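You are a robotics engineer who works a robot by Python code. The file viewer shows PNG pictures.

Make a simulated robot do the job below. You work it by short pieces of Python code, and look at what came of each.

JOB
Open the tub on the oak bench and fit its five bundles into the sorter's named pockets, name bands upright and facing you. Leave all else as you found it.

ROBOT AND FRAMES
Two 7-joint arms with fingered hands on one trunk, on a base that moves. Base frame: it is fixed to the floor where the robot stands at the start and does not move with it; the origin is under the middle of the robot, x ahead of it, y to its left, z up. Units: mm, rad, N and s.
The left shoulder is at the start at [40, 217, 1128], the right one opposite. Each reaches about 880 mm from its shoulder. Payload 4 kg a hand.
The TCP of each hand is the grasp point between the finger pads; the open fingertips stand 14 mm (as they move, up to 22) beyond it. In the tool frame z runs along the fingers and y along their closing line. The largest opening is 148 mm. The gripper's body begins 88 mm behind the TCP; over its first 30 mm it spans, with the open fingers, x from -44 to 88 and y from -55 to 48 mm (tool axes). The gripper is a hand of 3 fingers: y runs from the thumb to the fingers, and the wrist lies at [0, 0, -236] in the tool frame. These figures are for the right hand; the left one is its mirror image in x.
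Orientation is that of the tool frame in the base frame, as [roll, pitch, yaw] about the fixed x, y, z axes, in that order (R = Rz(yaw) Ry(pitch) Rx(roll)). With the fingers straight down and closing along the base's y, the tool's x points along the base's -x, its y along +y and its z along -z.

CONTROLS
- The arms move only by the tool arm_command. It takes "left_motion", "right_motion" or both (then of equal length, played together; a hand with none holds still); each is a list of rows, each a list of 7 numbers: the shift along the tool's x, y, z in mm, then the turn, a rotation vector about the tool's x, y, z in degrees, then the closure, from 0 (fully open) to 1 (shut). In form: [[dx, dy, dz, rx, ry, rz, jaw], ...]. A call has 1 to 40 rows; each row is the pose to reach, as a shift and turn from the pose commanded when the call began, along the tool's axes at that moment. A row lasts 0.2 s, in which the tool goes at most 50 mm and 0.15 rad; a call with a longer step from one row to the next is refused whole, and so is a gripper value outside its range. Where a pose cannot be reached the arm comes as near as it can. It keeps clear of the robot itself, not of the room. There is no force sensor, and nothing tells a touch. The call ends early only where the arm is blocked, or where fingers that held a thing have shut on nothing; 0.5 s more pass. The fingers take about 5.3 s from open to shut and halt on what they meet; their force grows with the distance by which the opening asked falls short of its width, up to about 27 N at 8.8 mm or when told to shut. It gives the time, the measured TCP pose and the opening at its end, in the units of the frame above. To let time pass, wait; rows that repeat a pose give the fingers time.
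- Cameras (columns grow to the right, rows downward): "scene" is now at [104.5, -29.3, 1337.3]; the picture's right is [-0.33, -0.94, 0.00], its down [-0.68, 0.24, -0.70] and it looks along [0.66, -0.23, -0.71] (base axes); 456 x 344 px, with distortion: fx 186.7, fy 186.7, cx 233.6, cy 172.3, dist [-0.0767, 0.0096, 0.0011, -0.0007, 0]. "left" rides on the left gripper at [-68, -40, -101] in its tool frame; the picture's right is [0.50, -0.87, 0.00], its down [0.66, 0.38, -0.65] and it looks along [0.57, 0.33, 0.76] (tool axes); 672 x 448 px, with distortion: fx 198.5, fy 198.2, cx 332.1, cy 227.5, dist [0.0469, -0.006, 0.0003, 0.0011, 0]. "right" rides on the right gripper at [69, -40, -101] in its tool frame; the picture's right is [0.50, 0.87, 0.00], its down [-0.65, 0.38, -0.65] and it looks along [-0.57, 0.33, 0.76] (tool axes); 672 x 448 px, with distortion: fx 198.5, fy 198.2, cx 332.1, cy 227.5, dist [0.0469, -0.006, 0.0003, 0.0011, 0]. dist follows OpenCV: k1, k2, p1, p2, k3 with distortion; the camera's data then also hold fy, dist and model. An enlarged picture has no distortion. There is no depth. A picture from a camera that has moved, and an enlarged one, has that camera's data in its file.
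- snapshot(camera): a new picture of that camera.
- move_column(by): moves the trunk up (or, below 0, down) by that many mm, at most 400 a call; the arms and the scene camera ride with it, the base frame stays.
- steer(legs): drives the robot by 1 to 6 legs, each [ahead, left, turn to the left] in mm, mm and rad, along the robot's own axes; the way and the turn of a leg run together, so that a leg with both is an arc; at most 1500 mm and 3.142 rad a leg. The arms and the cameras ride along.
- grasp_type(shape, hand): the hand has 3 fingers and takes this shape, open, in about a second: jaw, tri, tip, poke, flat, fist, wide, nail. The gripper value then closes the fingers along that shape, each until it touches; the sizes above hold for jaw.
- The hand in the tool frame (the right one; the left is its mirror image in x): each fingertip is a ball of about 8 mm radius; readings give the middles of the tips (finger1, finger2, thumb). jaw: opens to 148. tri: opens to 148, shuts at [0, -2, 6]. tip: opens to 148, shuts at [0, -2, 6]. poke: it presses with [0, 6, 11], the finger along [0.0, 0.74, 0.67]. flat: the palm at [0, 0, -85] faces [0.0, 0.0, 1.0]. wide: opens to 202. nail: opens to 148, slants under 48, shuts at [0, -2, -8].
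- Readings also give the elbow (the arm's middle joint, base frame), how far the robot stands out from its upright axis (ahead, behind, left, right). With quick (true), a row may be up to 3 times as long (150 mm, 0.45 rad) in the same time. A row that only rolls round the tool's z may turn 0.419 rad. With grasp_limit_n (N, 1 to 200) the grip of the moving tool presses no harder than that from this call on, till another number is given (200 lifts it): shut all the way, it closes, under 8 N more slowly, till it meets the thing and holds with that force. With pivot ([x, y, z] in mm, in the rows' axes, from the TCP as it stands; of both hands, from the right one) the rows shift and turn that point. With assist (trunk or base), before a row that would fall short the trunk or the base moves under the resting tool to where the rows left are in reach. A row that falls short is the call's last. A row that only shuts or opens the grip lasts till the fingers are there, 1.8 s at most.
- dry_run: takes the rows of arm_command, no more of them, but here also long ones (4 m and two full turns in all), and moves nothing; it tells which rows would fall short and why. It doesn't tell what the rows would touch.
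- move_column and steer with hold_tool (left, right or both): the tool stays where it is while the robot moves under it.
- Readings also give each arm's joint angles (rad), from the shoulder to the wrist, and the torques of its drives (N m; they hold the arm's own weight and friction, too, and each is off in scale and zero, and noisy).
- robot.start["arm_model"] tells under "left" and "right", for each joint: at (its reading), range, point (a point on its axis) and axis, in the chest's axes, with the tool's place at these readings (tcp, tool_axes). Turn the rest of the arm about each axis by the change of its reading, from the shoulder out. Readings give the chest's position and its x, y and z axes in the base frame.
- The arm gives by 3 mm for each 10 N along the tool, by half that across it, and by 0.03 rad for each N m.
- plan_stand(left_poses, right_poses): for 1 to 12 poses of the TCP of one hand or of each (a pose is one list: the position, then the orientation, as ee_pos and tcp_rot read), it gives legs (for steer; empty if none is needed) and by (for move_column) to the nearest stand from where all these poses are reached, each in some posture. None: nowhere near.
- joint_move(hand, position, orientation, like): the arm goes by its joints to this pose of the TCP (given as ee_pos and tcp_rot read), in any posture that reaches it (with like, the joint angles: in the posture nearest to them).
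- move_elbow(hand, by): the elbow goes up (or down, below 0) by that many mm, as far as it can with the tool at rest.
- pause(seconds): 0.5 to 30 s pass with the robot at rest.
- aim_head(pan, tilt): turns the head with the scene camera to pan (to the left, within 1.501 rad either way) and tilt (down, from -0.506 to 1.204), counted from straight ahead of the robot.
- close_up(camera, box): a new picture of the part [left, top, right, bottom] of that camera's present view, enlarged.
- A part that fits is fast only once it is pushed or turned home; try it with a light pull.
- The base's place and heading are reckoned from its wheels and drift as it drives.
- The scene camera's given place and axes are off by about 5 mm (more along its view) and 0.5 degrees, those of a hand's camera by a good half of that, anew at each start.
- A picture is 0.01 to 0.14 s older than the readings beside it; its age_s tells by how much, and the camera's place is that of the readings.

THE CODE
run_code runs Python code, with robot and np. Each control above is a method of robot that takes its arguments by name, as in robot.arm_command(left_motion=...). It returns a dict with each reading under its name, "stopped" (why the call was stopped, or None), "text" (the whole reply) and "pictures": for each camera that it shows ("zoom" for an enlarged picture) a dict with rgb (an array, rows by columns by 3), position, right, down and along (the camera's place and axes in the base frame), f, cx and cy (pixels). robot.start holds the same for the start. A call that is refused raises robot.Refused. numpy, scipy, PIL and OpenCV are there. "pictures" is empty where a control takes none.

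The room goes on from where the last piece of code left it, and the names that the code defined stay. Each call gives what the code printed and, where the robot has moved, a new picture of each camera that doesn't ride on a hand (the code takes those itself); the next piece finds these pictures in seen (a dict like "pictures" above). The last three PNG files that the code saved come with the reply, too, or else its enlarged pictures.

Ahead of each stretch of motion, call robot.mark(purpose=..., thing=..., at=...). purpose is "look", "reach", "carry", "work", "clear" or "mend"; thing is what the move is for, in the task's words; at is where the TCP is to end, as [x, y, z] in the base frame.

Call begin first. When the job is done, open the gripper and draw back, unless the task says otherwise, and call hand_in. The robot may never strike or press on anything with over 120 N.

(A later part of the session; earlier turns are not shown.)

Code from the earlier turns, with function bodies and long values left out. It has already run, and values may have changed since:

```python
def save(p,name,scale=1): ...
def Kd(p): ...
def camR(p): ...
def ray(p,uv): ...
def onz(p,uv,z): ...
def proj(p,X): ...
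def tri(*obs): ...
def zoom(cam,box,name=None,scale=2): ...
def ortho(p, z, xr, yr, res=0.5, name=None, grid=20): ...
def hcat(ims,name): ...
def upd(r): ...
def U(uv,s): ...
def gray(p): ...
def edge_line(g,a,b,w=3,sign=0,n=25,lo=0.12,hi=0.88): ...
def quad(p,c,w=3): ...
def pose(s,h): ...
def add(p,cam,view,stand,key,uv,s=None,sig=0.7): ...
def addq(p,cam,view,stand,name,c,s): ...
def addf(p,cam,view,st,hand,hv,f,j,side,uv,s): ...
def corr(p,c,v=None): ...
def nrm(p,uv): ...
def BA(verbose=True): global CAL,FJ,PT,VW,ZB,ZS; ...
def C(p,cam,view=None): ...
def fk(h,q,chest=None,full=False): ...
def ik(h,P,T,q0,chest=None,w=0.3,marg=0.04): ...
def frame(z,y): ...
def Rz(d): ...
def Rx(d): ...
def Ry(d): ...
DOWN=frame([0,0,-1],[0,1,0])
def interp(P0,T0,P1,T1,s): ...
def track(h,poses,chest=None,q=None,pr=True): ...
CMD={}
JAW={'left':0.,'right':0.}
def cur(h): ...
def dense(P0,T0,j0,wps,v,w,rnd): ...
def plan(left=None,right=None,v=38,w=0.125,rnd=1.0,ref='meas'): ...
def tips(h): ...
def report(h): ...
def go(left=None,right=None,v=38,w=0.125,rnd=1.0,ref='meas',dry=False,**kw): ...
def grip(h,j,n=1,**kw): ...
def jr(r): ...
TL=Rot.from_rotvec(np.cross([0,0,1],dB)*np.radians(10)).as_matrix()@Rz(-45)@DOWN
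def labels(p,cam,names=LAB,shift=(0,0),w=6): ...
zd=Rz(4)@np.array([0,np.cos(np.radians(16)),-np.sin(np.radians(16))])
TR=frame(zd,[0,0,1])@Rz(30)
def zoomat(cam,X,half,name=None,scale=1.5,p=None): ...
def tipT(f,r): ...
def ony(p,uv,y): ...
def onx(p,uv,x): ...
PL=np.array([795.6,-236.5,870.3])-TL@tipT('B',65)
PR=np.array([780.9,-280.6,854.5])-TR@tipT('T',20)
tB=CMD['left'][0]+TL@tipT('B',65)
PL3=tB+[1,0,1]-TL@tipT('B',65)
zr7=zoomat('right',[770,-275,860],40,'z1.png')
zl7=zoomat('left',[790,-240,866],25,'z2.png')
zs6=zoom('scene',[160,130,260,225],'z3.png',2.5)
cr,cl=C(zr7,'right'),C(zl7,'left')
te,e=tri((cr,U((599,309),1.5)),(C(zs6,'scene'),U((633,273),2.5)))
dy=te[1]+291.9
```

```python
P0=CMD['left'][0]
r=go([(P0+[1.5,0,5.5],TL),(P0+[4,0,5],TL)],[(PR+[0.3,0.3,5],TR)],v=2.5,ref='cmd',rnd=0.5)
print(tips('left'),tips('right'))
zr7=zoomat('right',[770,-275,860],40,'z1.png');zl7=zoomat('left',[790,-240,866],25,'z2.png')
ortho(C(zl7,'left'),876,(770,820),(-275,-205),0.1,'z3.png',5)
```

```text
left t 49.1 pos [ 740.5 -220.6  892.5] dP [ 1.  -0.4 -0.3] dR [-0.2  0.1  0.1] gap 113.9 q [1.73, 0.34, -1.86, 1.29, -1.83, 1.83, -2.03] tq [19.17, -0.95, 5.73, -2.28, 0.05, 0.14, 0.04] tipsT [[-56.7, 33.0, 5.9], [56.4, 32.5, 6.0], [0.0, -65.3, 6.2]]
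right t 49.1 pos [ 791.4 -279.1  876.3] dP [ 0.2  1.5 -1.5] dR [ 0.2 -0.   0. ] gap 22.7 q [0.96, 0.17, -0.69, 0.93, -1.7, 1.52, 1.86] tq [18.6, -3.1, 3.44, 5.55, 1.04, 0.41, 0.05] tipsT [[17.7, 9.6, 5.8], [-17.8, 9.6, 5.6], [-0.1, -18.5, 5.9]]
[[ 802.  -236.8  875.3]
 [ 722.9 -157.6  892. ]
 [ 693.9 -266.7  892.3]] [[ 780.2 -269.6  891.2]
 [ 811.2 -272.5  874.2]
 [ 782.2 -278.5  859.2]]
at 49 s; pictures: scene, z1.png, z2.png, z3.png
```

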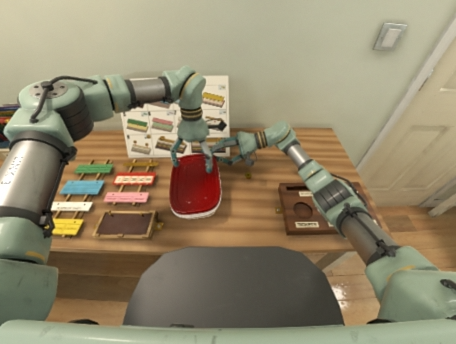

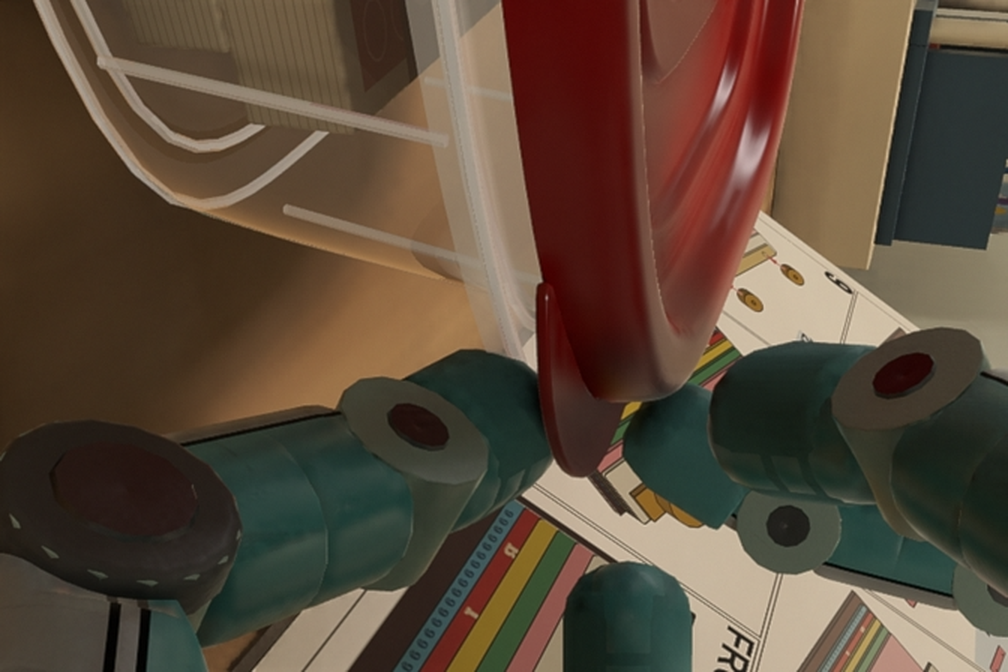

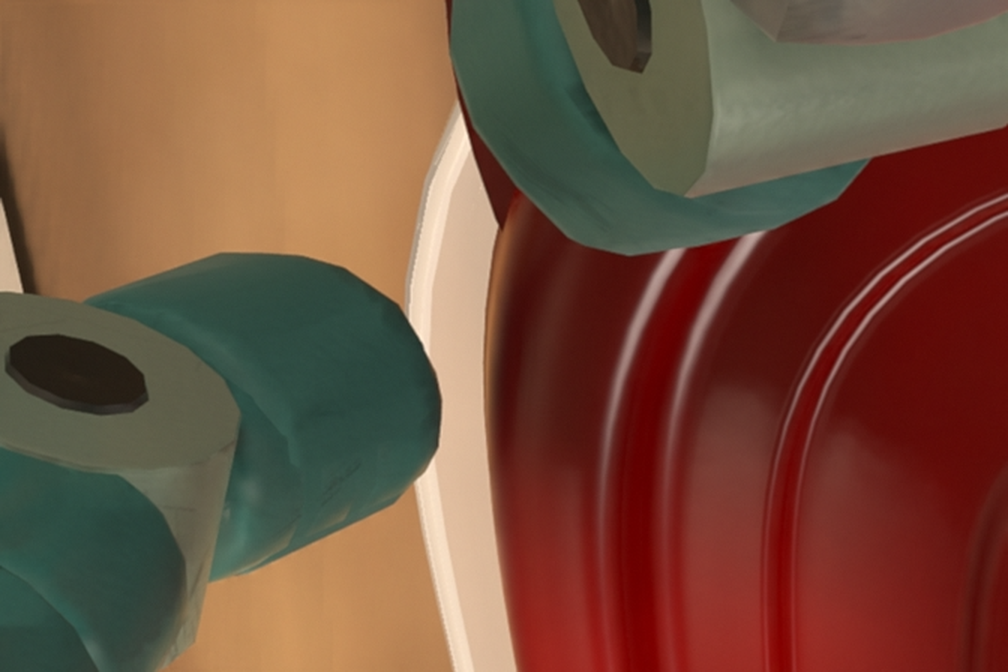

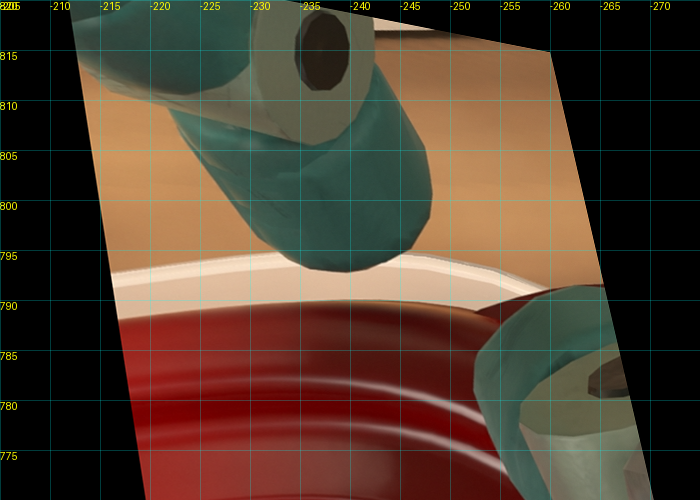

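```python
robot.mark(purpose='work',thing="tub lid's tab",at=[float(x) for x in PR+[0,0,15]])
P0=CMD['left'][0];PL4=P0+[-1.4,0,-5.5]
r=go([(PL4,TL)],None,v=2.5,ref='cmd',rnd=0.5)
r=go(None,[(PR+[0.3,0.3,15],TR)],v=2,ref='cmd',rnd=0.5);report('left')
print(tips('left'),tips('right'))
zr7=zoomat('right',[765,-275,862],55,'z1.png');zl7=zoomat('left',[790,-240,866],25,'z2.png');zs6=zoom('scene',[160,130,260,225],'z3.png',2.5)
```

```text
left t 50.3 pos [ 740.2 -219.5  887.1] dP [ 2.1  0.7 -0.2] dR [-0.2  0.1  0.1] gap 113.9 q [1.72, 0.35, -1.86, 1.3, -1.84, 1.82, -2.02] tq [19.37, 0.18, 5.72, -2.35, -0.01, 0.13, 0.14] tipsT [[-56.7, 33.0, 5.9], [56.4, 32.5, 6.0], [0.0, -65.3, 6.2]]
right t 52.1 pos [ 791.5 -279.5  887.1] dP [ 0.3  1.1 -0.7] dR [ 0.1 -0.   0.1] gap 24.3 q [0.96, 0.18, -0.69, 0.96, -1.7, 1.51, 1.9] tq [20.14, -2.2, 5.15, 5.9, 1.62, 0.16, 0.02] tipsT [[17.7, 9.6, 5.8], [-17.8, 9.6, 5.6], [-0.9, -21.5, 6.1]]
left t 52.1 pos [ 739.4 -219.9  887.2] dP [ 1.3  0.3 -0.1] dR [-0.3 -0.2  0.1] gap 113.7 q [1.72, 0.35, -1.86, 1.31, -1.84, 1.82, -2.02] tq [17.89, -0.2, 4.84, -1.99, 0.27, 0.39, 0.0] tipsT [[-57.5, 32.8, 5.5], [56.4, 32.5, 6.0], [0.0, -65.3, 6.2]]
[[ 801.4 -236.9  870.6]
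 [ 721.9 -156.9  886.5]
 [ 692.7 -266.   886.9]] [[ 780.3 -270.   902. ]
 [ 811.3 -272.9  885. ]
 [ 781.5 -279.6  867.1]]
at 53 s; pictures: scene, z1.png, z2.png, z3.png
```

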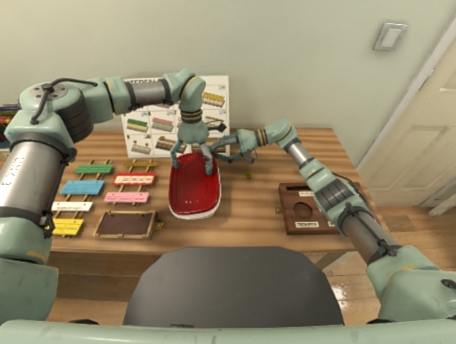

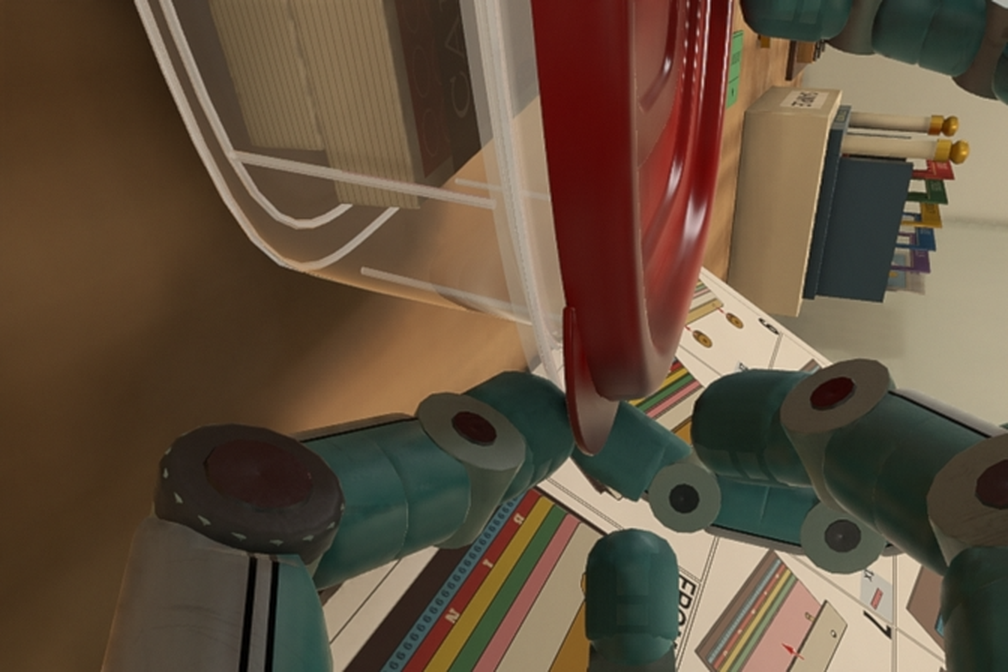

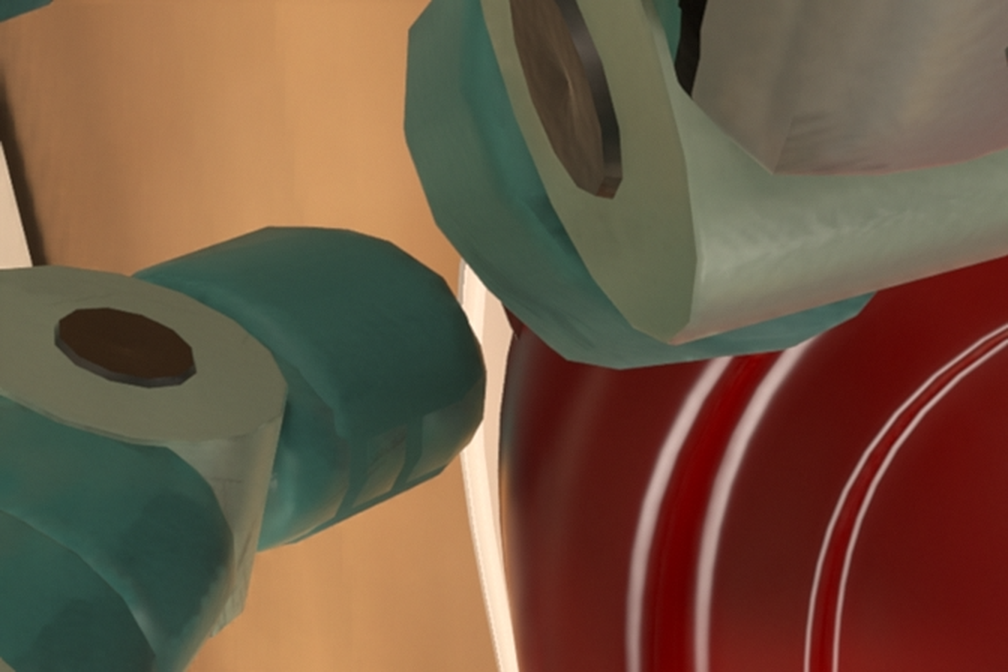

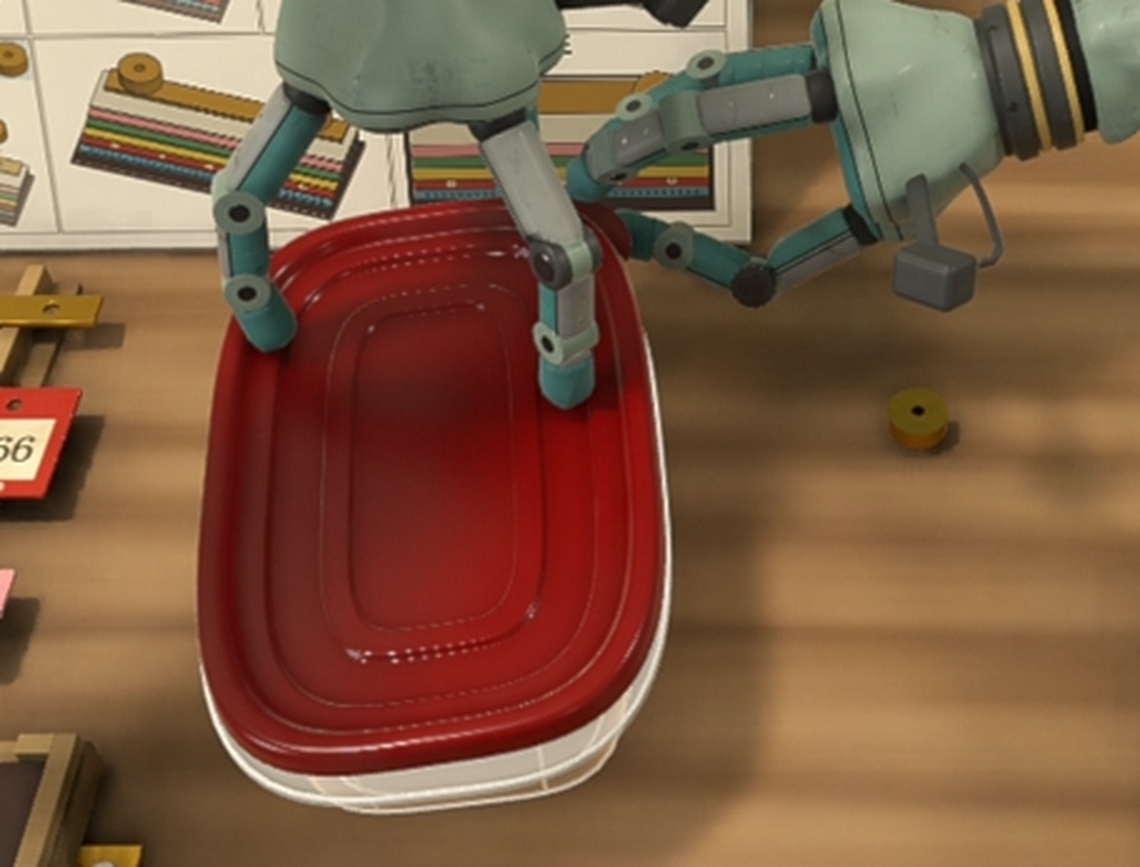

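```python
cr,cl=C(zr7,'right'),C(zl7,'left')
te,e=tri((cr,U((570,308),1.5)),(C(zs6,'scene'),U((629,259),2.5)));print('tab end',te,e)
dy=te[1]+291.9
for n,uv,y in(('skirt bottom',(560,260),-291),('rim top',(643,260),-285),('flange top',(524,260),-293.5),('flange bot',(504,260),-293.5),('wall top',(492,205),-280),('wall bot',(233,156),-272)):
    print(n,ony(cr,U(uv,1.5),y+dy))
for z in(862,867,880): print(z,[onz(cl,U(uv,1.5),z)[:2] for uv in((459,280),(466,500),(499,430),(501,540))])
zr9=zoomat('right',[785,-255,872],22,'z1.png')
zN2=zoom('scene',[165,192,223,224],'z2.png',2.5)
zl6=zoom('left',[190,30,600,300],'z3.png',1.5)
```

```text
tab end [ 757.6 -284.5  878.2] [2.2, 2.2]
skirt bottom [ 749.9 -283.6  875. ]
rim top [ 750.5 -277.6  885.4]
flange top [ 749.6 -286.1  870.7]
flange bot [ 749.9 -286.1  867.8]
wall top [ 746.3 -272.6  860.5]
wall bot [ 744.5 -264.6  810. ]
862 [array([ 793.5, -241.7]), array([ 793.9, -222.9]), array([ 791.2, -229.8]), array([ 791.3, -219.4])]
867 [array([ 792.6, -244.2]), array([ 792.9, -226.2]), array([ 790.4, -232.8]), array([ 790.5, -222.9])]
880 [array([ 790.2, -250.7]), array([ 790.5, -234.8]), array([ 788.2, -240.6]), array([ 788.4, -231.9])]
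at 53 s; pictures: z1.png, z2.png, z3.png
```

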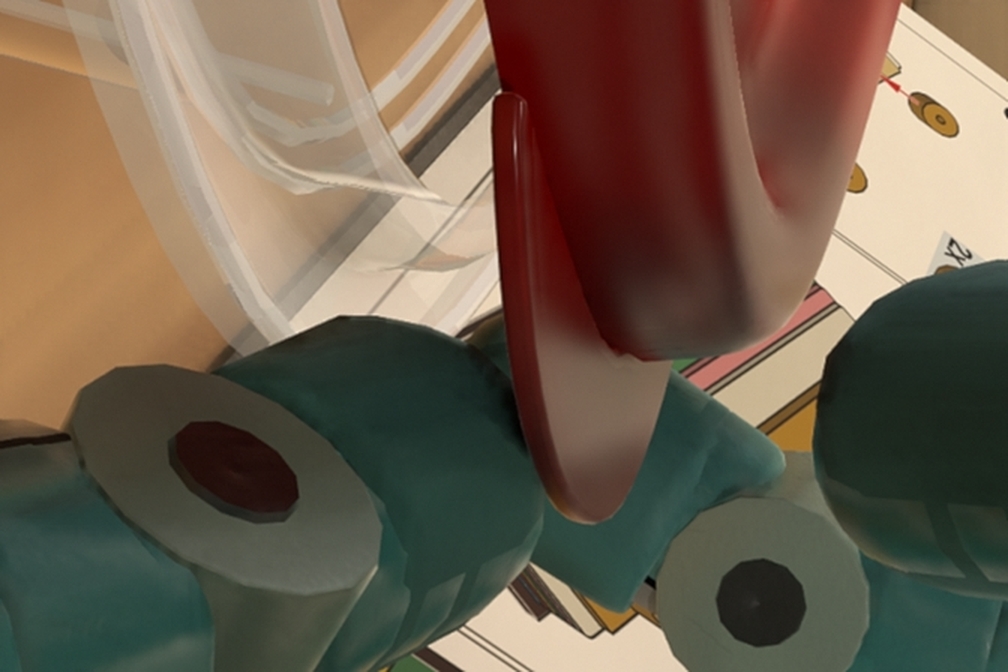

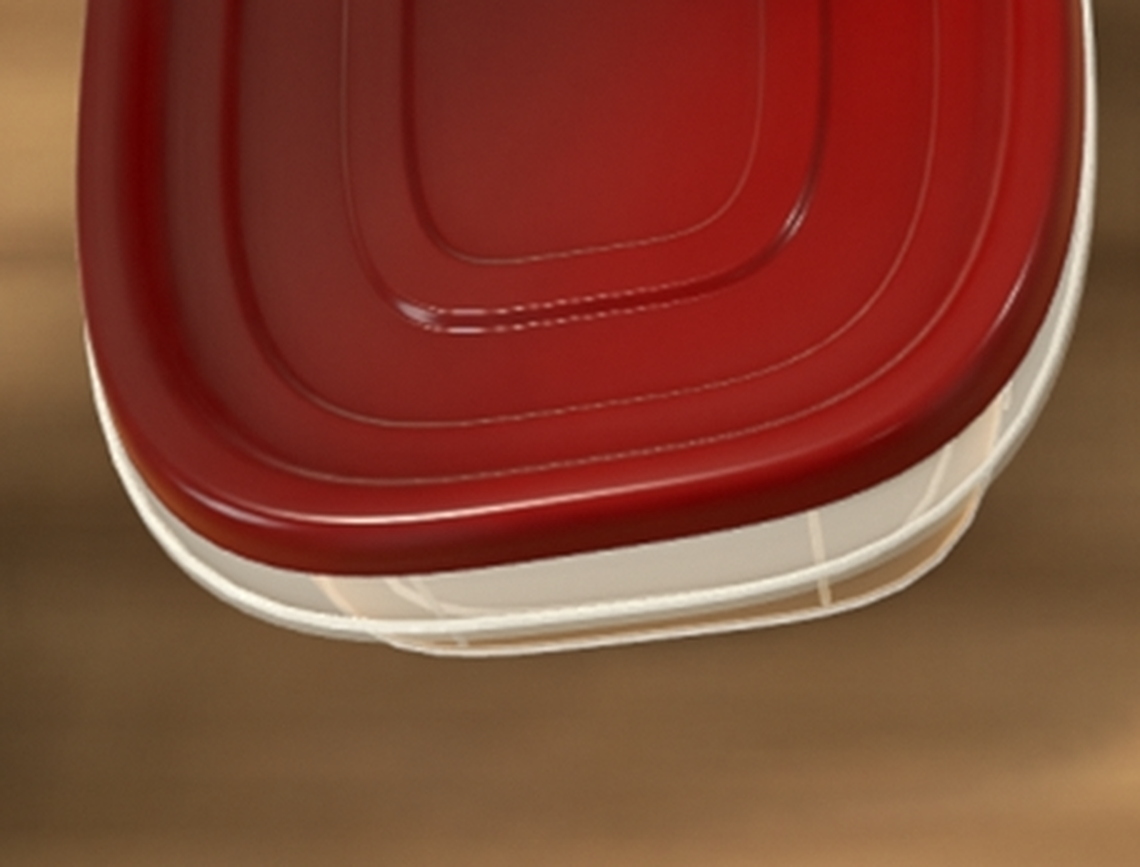

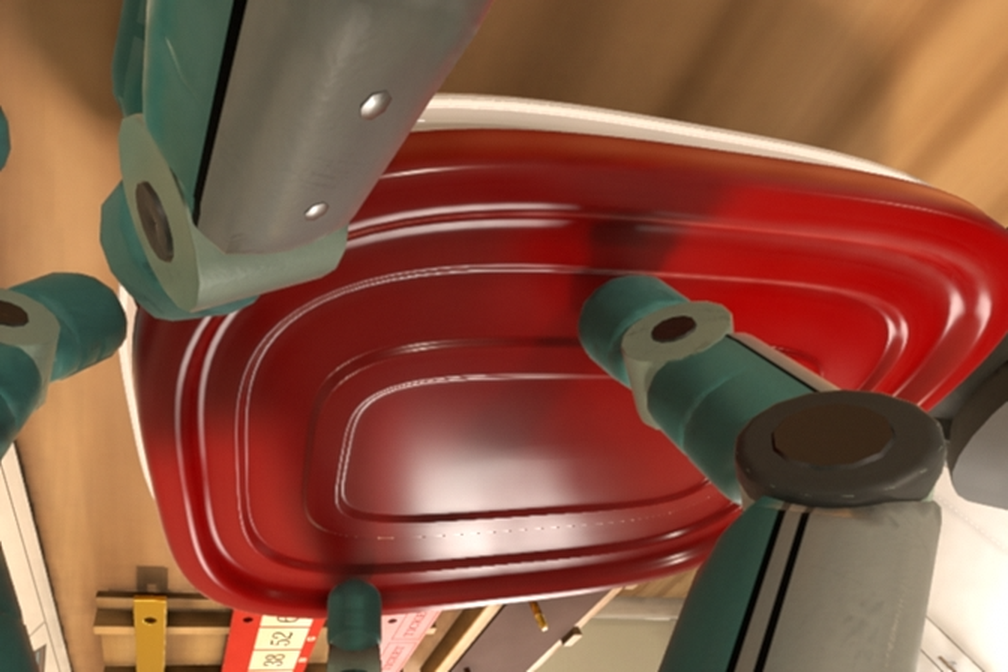

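```python
robot.mark(purpose='clear',thing='tub lid',at=[770,-345,885])
P0=CMD['left'][0]
r=go([(P0+[3,0,15],TL),(P0+[0,15,50],TL)],[(PR+[0.3,0.3,12],TR),(PR+[0.3,0,2],TR)],v=10,ref='cmd',rnd=0.7)
print(tips('right'))
zr7=zoomat('right',[760,-275,862],60,'z1.png');zs6=zoom('scene',[160,130,260,225],'z2.png',2.5)
```

```text
left t 54.4 pos [ 738.5 -206.4  936.7] dP [ 0.4 -1.2 -0.6] dR [-0.2  0.1  0.1] gap 113.8 q [1.81, 0.37, -1.87, 1.31, -1.81, 1.9, -2.09] tq [20.31, -0.87, 5.07, -2.37, 0.12, 0.25, 0.07] tipsT [[-56.6, 33.0, 6.5], [56.4, 32.5, 6.0], [0.0, -65.3, 6.2]]
right t 54.4 pos [ 792.5 -279.6  874.9] dP [1.3 1.3 0.1] dR [0.1 0.1 0.2] gap 24.2 q [0.96, 0.17, -0.7, 0.92, -1.69, 1.51, 1.85] tq [18.33, -2.87, 3.49, 4.93, 0.86, 0.26, -0.01] tipsT [[17.7, 9.6, 5.8], [-17.8, 9.6, 5.6], [-0.3, -19.7, 5.8]]
[[ 781.3 -270.1  889.8]
 [ 812.3 -272.9  872.8]
 [ 782.8 -279.4  856.8]]
at 54 s; pictures: scene, z1.png, z2.png
```

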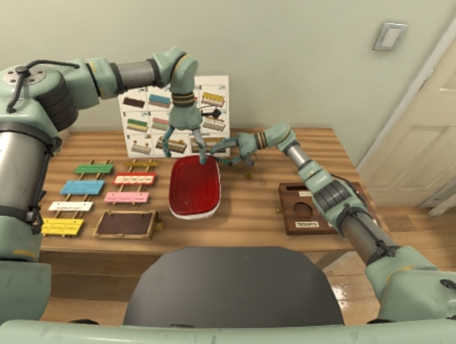

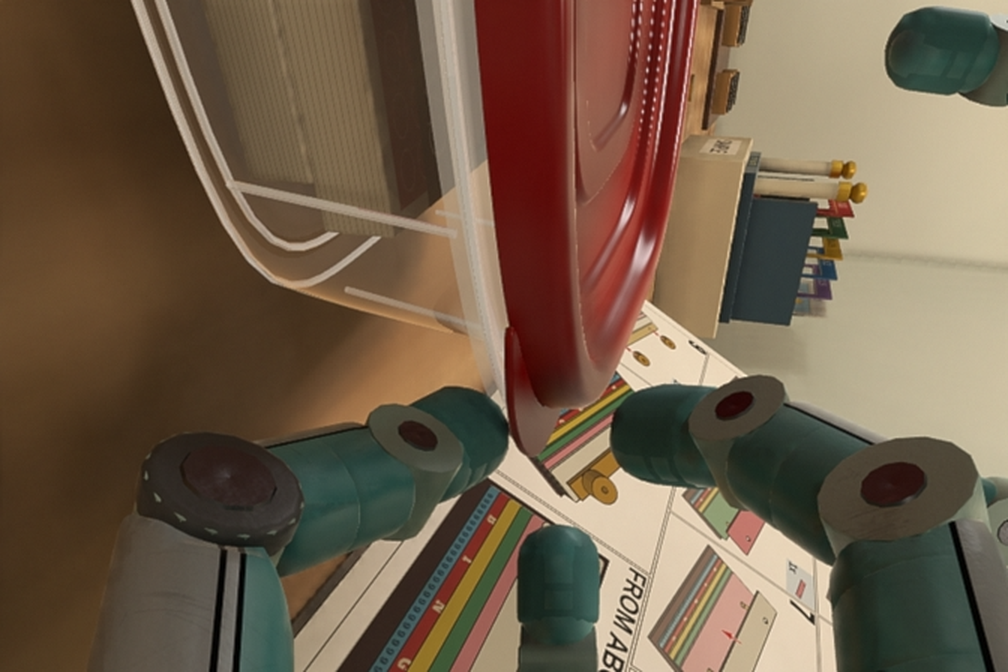

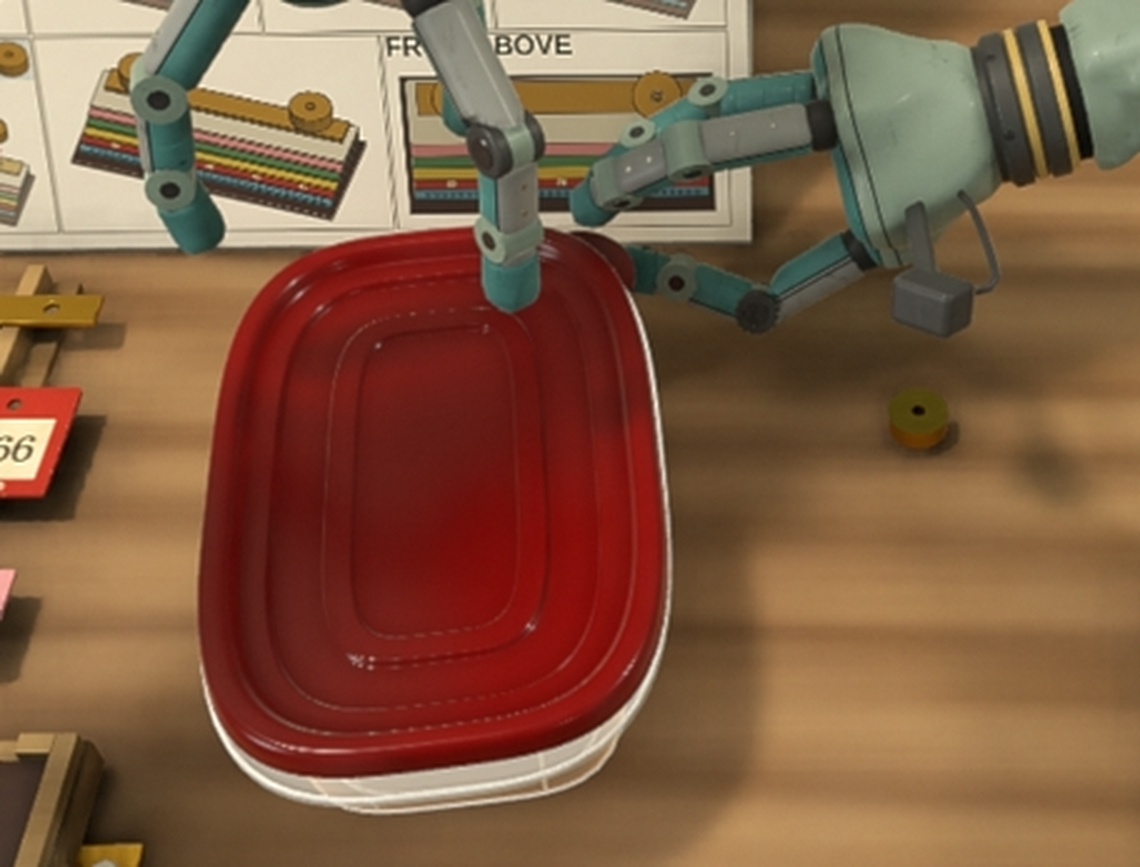

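```python
zl8=zoom('left',[215,0,585,250]);zT3=zoom('scene',[160,148,230,225])
hcat([ortho(C(p,c),z,(530,820),(-320,-115),0.4,None,10) for p,c,z in ((zT3,'scene',870),(zl8,'left',870))],'z1.png')
```

```text
at 54 s; pictures: z1.png
```

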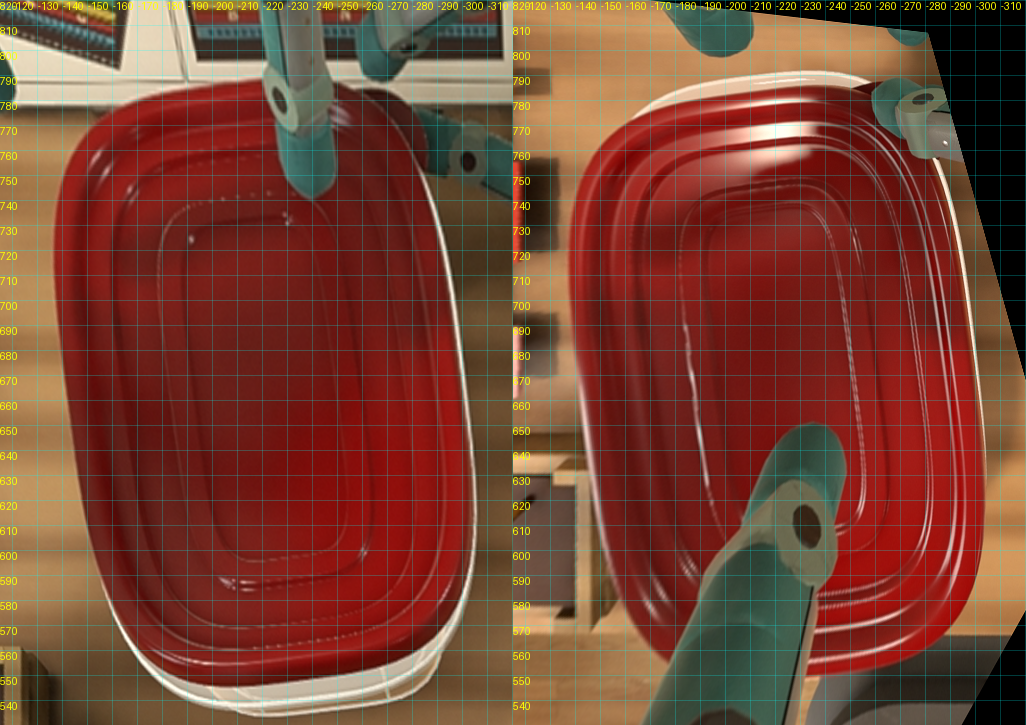

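```python
lidc=np.array([668,-220.5,872.5]);ul=Rz(6.5)@[1,0,0];TG=Rz(36.5)@DOWN;PG=lidc-26*ul
robot.mark(purpose='reach',thing='tub lid',at=[float(x) for x in PG])
P0=cur('right')[0]
wr=[(P0-zd*35+[0,0,-5],TR,jr(22),16),([760,-330,935],interp(P0,TR,PG,TG,0.3)[1],jr(36)),(PG+[0,0,50],TG,jr(70))]
wl=[([680,-70,1000],Rz(-40)@DOWN),([620,0,1010],Rz(-30)@DOWN,None,10)]
go(wl,wr,dry=True);track('right',[(w[0],w[1]) for w in wr]);track('left',[(w[0],w[1]) for w in wl])
```

```text
21 rows: every row is in reach
left fingertips at the last pose, as now bent (base frame): [[685.0, 2.0, 1004.0], [588.0, 58.0, 1003.0], [588.0, -55.0, 1003.0]]
right fingertips at the last pose, as now bent (base frame): [[621.0, -226.0, 916.0], [650.0, -204.0, 916.0], [653.0, -239.0, 916.0]]
right [ 794.8 -313.2  879.5] err 0.0 max 0.0 [0.98, 0.21, -0.7, 0.88, -1.67, 1.58, 1.78] elbow [ 542.3 -617.1  945.8]
right [ 760. -330.  935.] err 0.0 max 0.0 [1.21, 0.3, -0.93, 1.09, -1.83, 1.78, 1.76] elbow [ 569.4 -643.3 1018.9]
right [ 642.2 -223.4  922.5] err 0.0 max 0.0 [1.6, -0.08, -1.51, 1.42, -2.22, 2.0, 1.77] elbow [ 592.6 -497.9 1140.2]
left [ 680.  -70. 1000.] err 0.0 max 0.0 [2.0, 0.83, -1.86, 1.75, -1.89, 1.89, -1.99] elbow [ 481.1  126.1 1231.7]
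left [ 620.    0. 1010.] err 0.0 max 0.0 [2.11, 1.07, -1.9, 1.93, -1.94, 1.99, -1.93] elbow [ 410.6  183.5 1222. ]
at 54 s; pictures: scene
```

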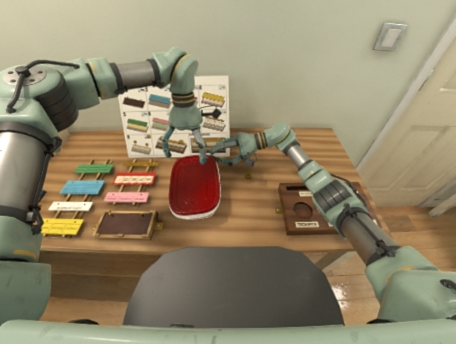

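```python
r=go(wl,wr)
r=upd(robot.grasp_type(shape='wide',hand='right'));JAW['right']=0;report('right');print(tips('right'))
zs6=zoom('scene',[130,110,270,235],'z1.png',2.5)
pr=robot.snapshot(camera='right')['pictures']['right'];save(pr,'z2.png',1.5)
```

```text
left t 59.8 pos [ 619.7    1.8 1010.2] dP [-0.3  1.8  0.2] dR [-0.1 -0.1 -0.1] gap 113.8 q [2.11, 1.09, -1.88, 1.94, -1.95, 2.01, -1.94] tq [12.34, -6.42, 6.28, -2.16, 0.04, 0.15, 0.13] tipsT [[-56.6, 33.0, 6.5], [56.4, 32.5, 6.0], [0.0, -65.3, 6.2]]
right t 59.8 pos [ 642.1 -222.   922.2] dP [-0.1  1.4 -0.3] dR [ 0.1 -0.  -0.2] gap 123.7 q [1.6, -0.08, -1.5, 1.44, -2.22, 2.01, 1.78] tq [16.6, -1.54, 5.96, 0.27, 0.09, -0.01, -0.08] tipsT [[60.8, 35.0, 5.9], [-60.7, 35.1, 6.3], [0.8, -70.4, 5.7]]
right t 60.7 pos [ 642.3 -222.2  922.1] dP [ 0.1  1.2 -0.4] dR [ 0.   0.  -0.2] gap 201.7 q [1.6, -0.08, -1.5, 1.44, -2.22, 2.01, 1.78] tq [17.08, -1.99, 6.18, 0.43, 0.01, 0.07, -0.04] tipsT [[95.3, 54.4, -10.9], [-95.0, 54.7, -10.5], [-0.2, -107.8, -12.5]]
[[ 533.3 -234.8  933. ]
 [ 686.5 -121.9  932.6]
 [ 706.3 -309.   934.5]]
at 61 s; pictures: scene, z1.png, z2.png
```

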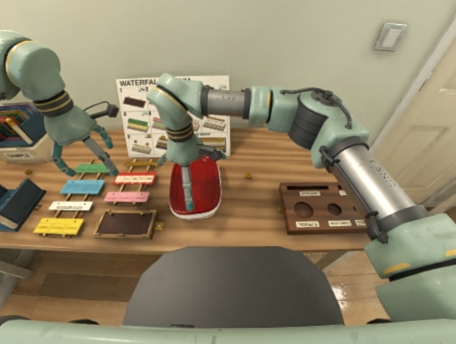

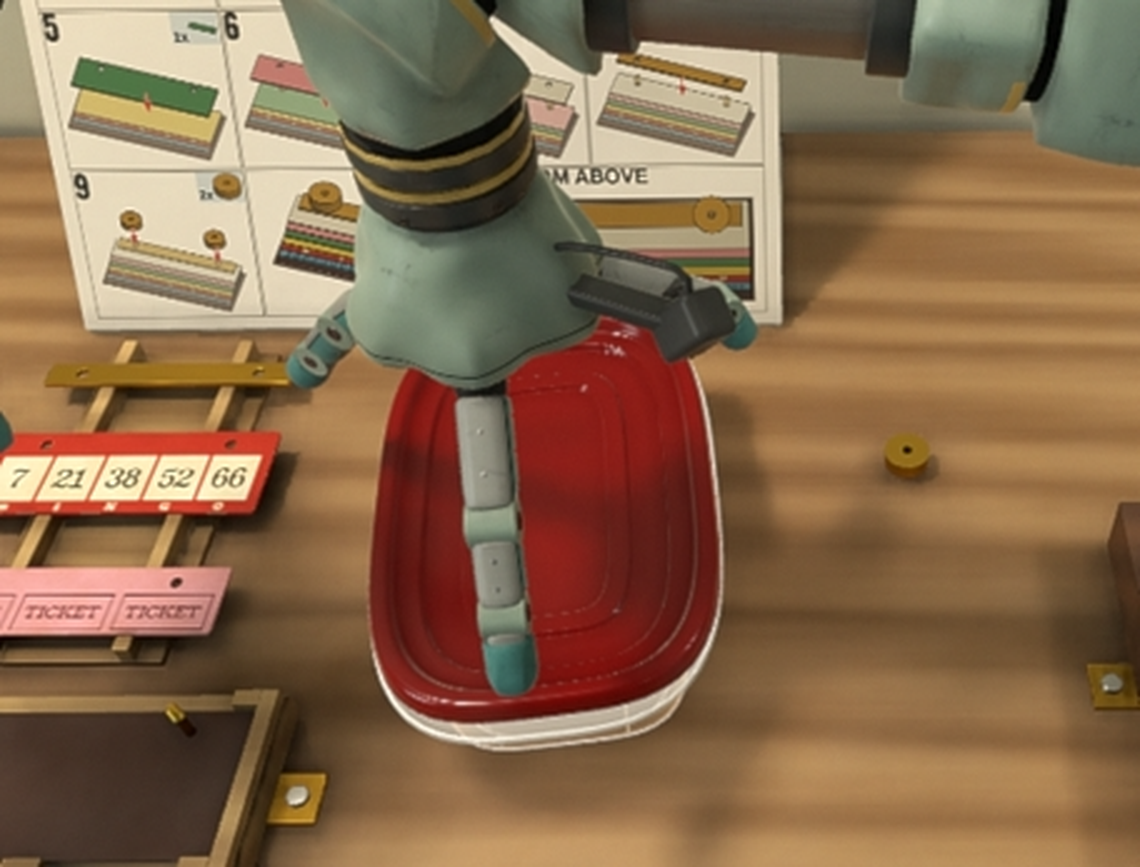

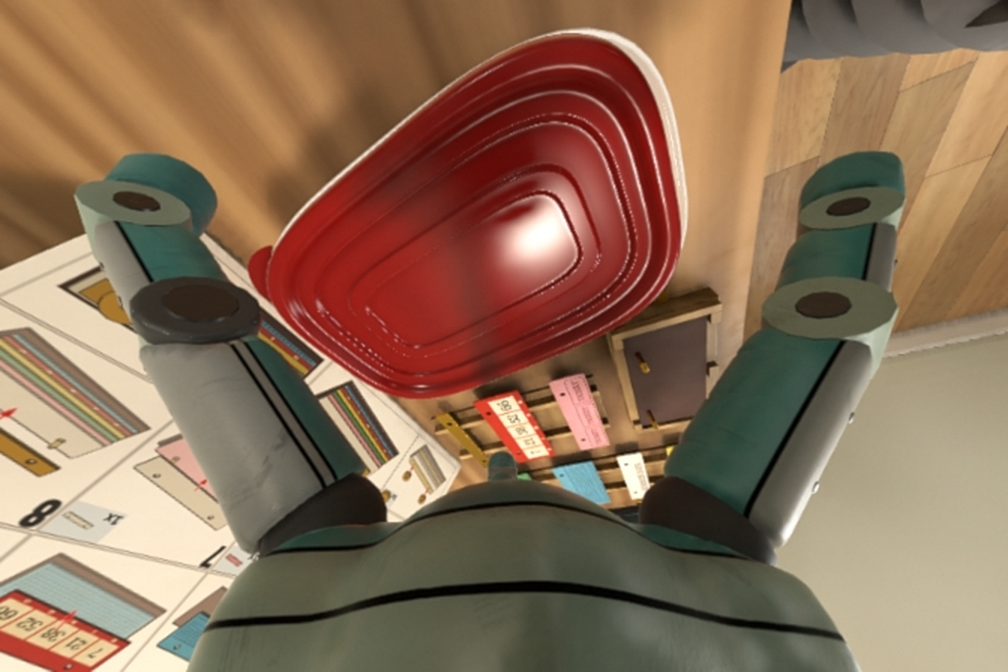

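```python
def jw(r): return 1-2*(r-8)/202
r=go(None,[([PG[0],PG[1],876],TG,jw(104))],v=14);print(tips('right'))
zr7=zoom('right',[60,0,620,330],'z1.png',1.7)
ortho(C(zr7,'right'),872,(510,820),(-340,-100),0.4,'z2.png',10)
```

```text
right t 62.4 pos [ 641.3 -225.3  876.1] dP [-0.9 -1.9  0.1] dR [ 0.1 -0.  -0.3] gap 189.4 q [1.52, -0.08, -1.54, 1.45, -2.27, 1.95, 1.82] tq [16.56, -2.85, 6.18, 0.98, -0.01, 0.04, 0.01] tipsT [[90.3, 51.8, -7.7], [-88.8, 52.4, -8.0], [0.4, -104.9, -9.0]]
[[ 537.8 -236.8  883.7]
 [ 682.  -130.6  884.2]
 [ 702.9 -310.2  885. ]]
at 62 s; pictures: scene, z1.png, z2.png
```

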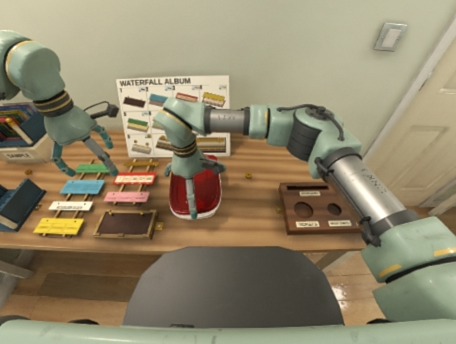

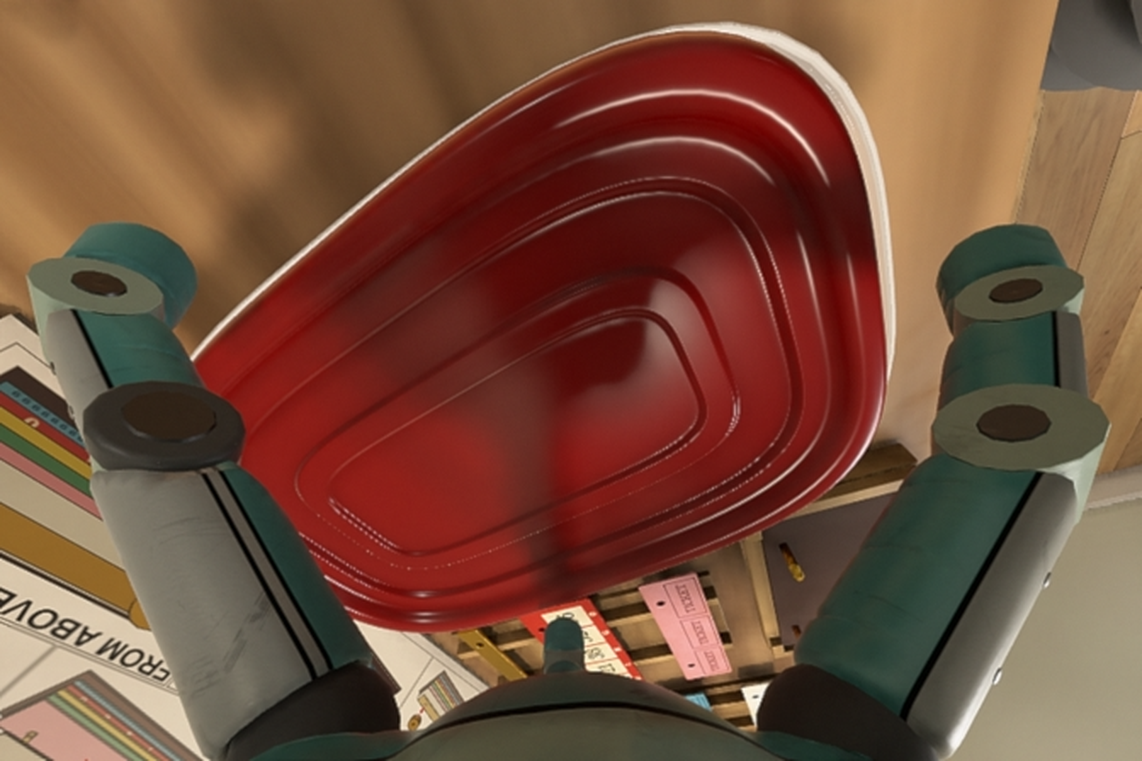

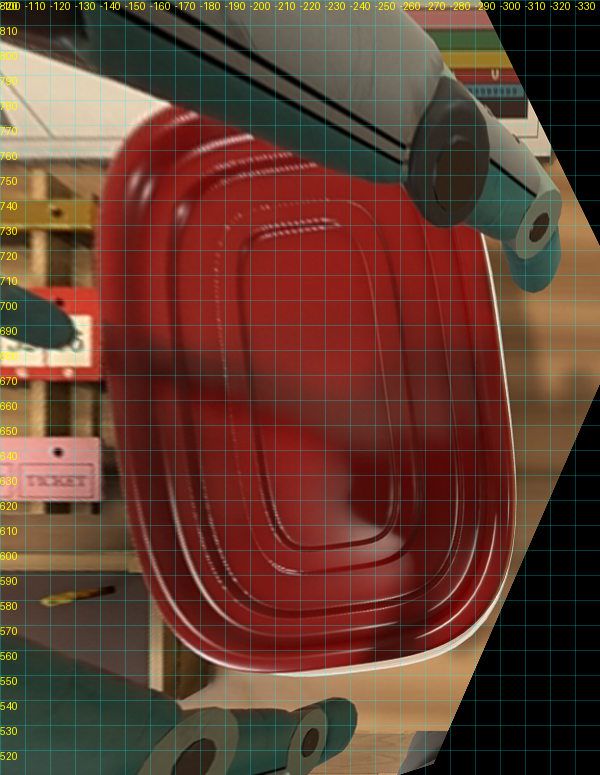

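```python
PG=np.array([643.6,-223.3,867.8])
r=go(None,[(PG,TG)],v=4,rnd=0.5)
r=grip('right',1.0,grasp_limit_n=8);print(tips('right'))
zr7=zoom('right',[60,0,620,330],'z1.png',1.7)
```

```text
right t 63.6 pos [ 642.9 -223.1  867.7] dP [-0.7  0.2 -0.1] dR [-0.  -0.   0.2] gap 189.3 q [1.5, -0.08, -1.55, 1.44, -2.27, 1.93, 1.81] tq [16.5, -2.77, 6.03, 0.81, -0.02, -0.03, 0.01] tipsT [[90.3, 51.8, -7.7], [-88.8, 52.4, -8.0], [0.4, -104.9, -9.0]]
right t 64.8 pos [ 642.6 -223.   868.1] dP [-1.   0.3  0.3] dR [0.  0.  0.1] gap 180.8 q [1.5, -0.08, -1.55, 1.44, -2.27, 1.93, 1.81] tq [16.71, -2.15, 5.53, 0.43, -0.23, -0.02, -0.06] tipsT [[82.9, 47.8, -2.9], [-84.6, 49.4, -4.2], [0.5, -97.1, -3.9]]
[[ 547.6 -234.1  871. ]
 [ 681.  -132.9  872.3]
 [ 700.2 -301.2  871.9]]
at 65 s; pictures: scene, z1.png
```

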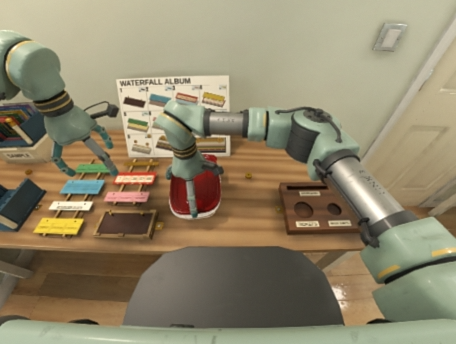

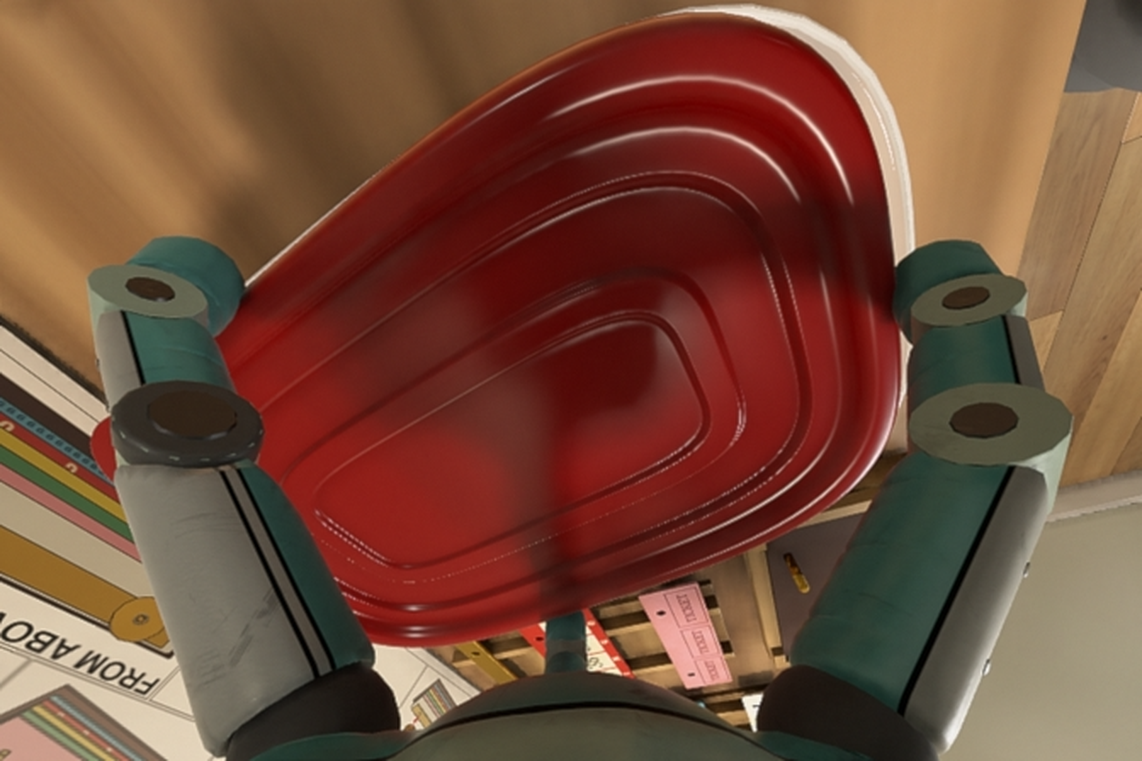

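```python
robot.mark(purpose='carry',thing='tub lid',at=[795,-545,802])
r=go(None,[(PG+[0,0,25],TG)],v=6,ref='cmd')
zr7=zoom('right',[60,0,620,330],'z1.png',1.7)
zs6=zoom('scene',[150,130,250,230],'z2.png',2)
# place pose candidates
for P,T in (([797,-545,801],Rz(30)@DOWN),([790,-625,801],Rz(120)@DOWN)):
    go(None,[([P[0]-60,P[1]+140,915],interp(PG,TG,PG,T,0.6)[1]),([P[0],P[1],880],T),(P,T)],dry=True)
```

```text
right t 66.5 pos [ 641.7 -222.4  891.8] dP [-1.9  0.9 -1. ] dR [0.  0.  0.1] gap 180.1 q [1.55, -0.08, -1.53, 1.44, -2.24, 1.96, 1.8] tq [17.49, -2.41, 6.45, 0.36, 0.1, 0.12, -0.08] tipsT [[81.8, 47.6, -1.3], [-84.4, 48.2, -4.1], [-0.5, -97.2, -4.3]]
14 rows: every row is in reach
right fingertips at the last pose, as now bent (base frame): [[706.0, -545.0, 804.0], [849.0, -461.0, 807.0], [850.0, -629.0, 808.0]]
17 rows: every row is in reach
right fingertips at the last pose, as now bent (base frame): [[794.0, -719.0, 805.0], [710.0, -576.0, 807.0], [878.0, -575.0, 808.0]]
at 66 s; pictures: scene, z1.png, z2.png
```

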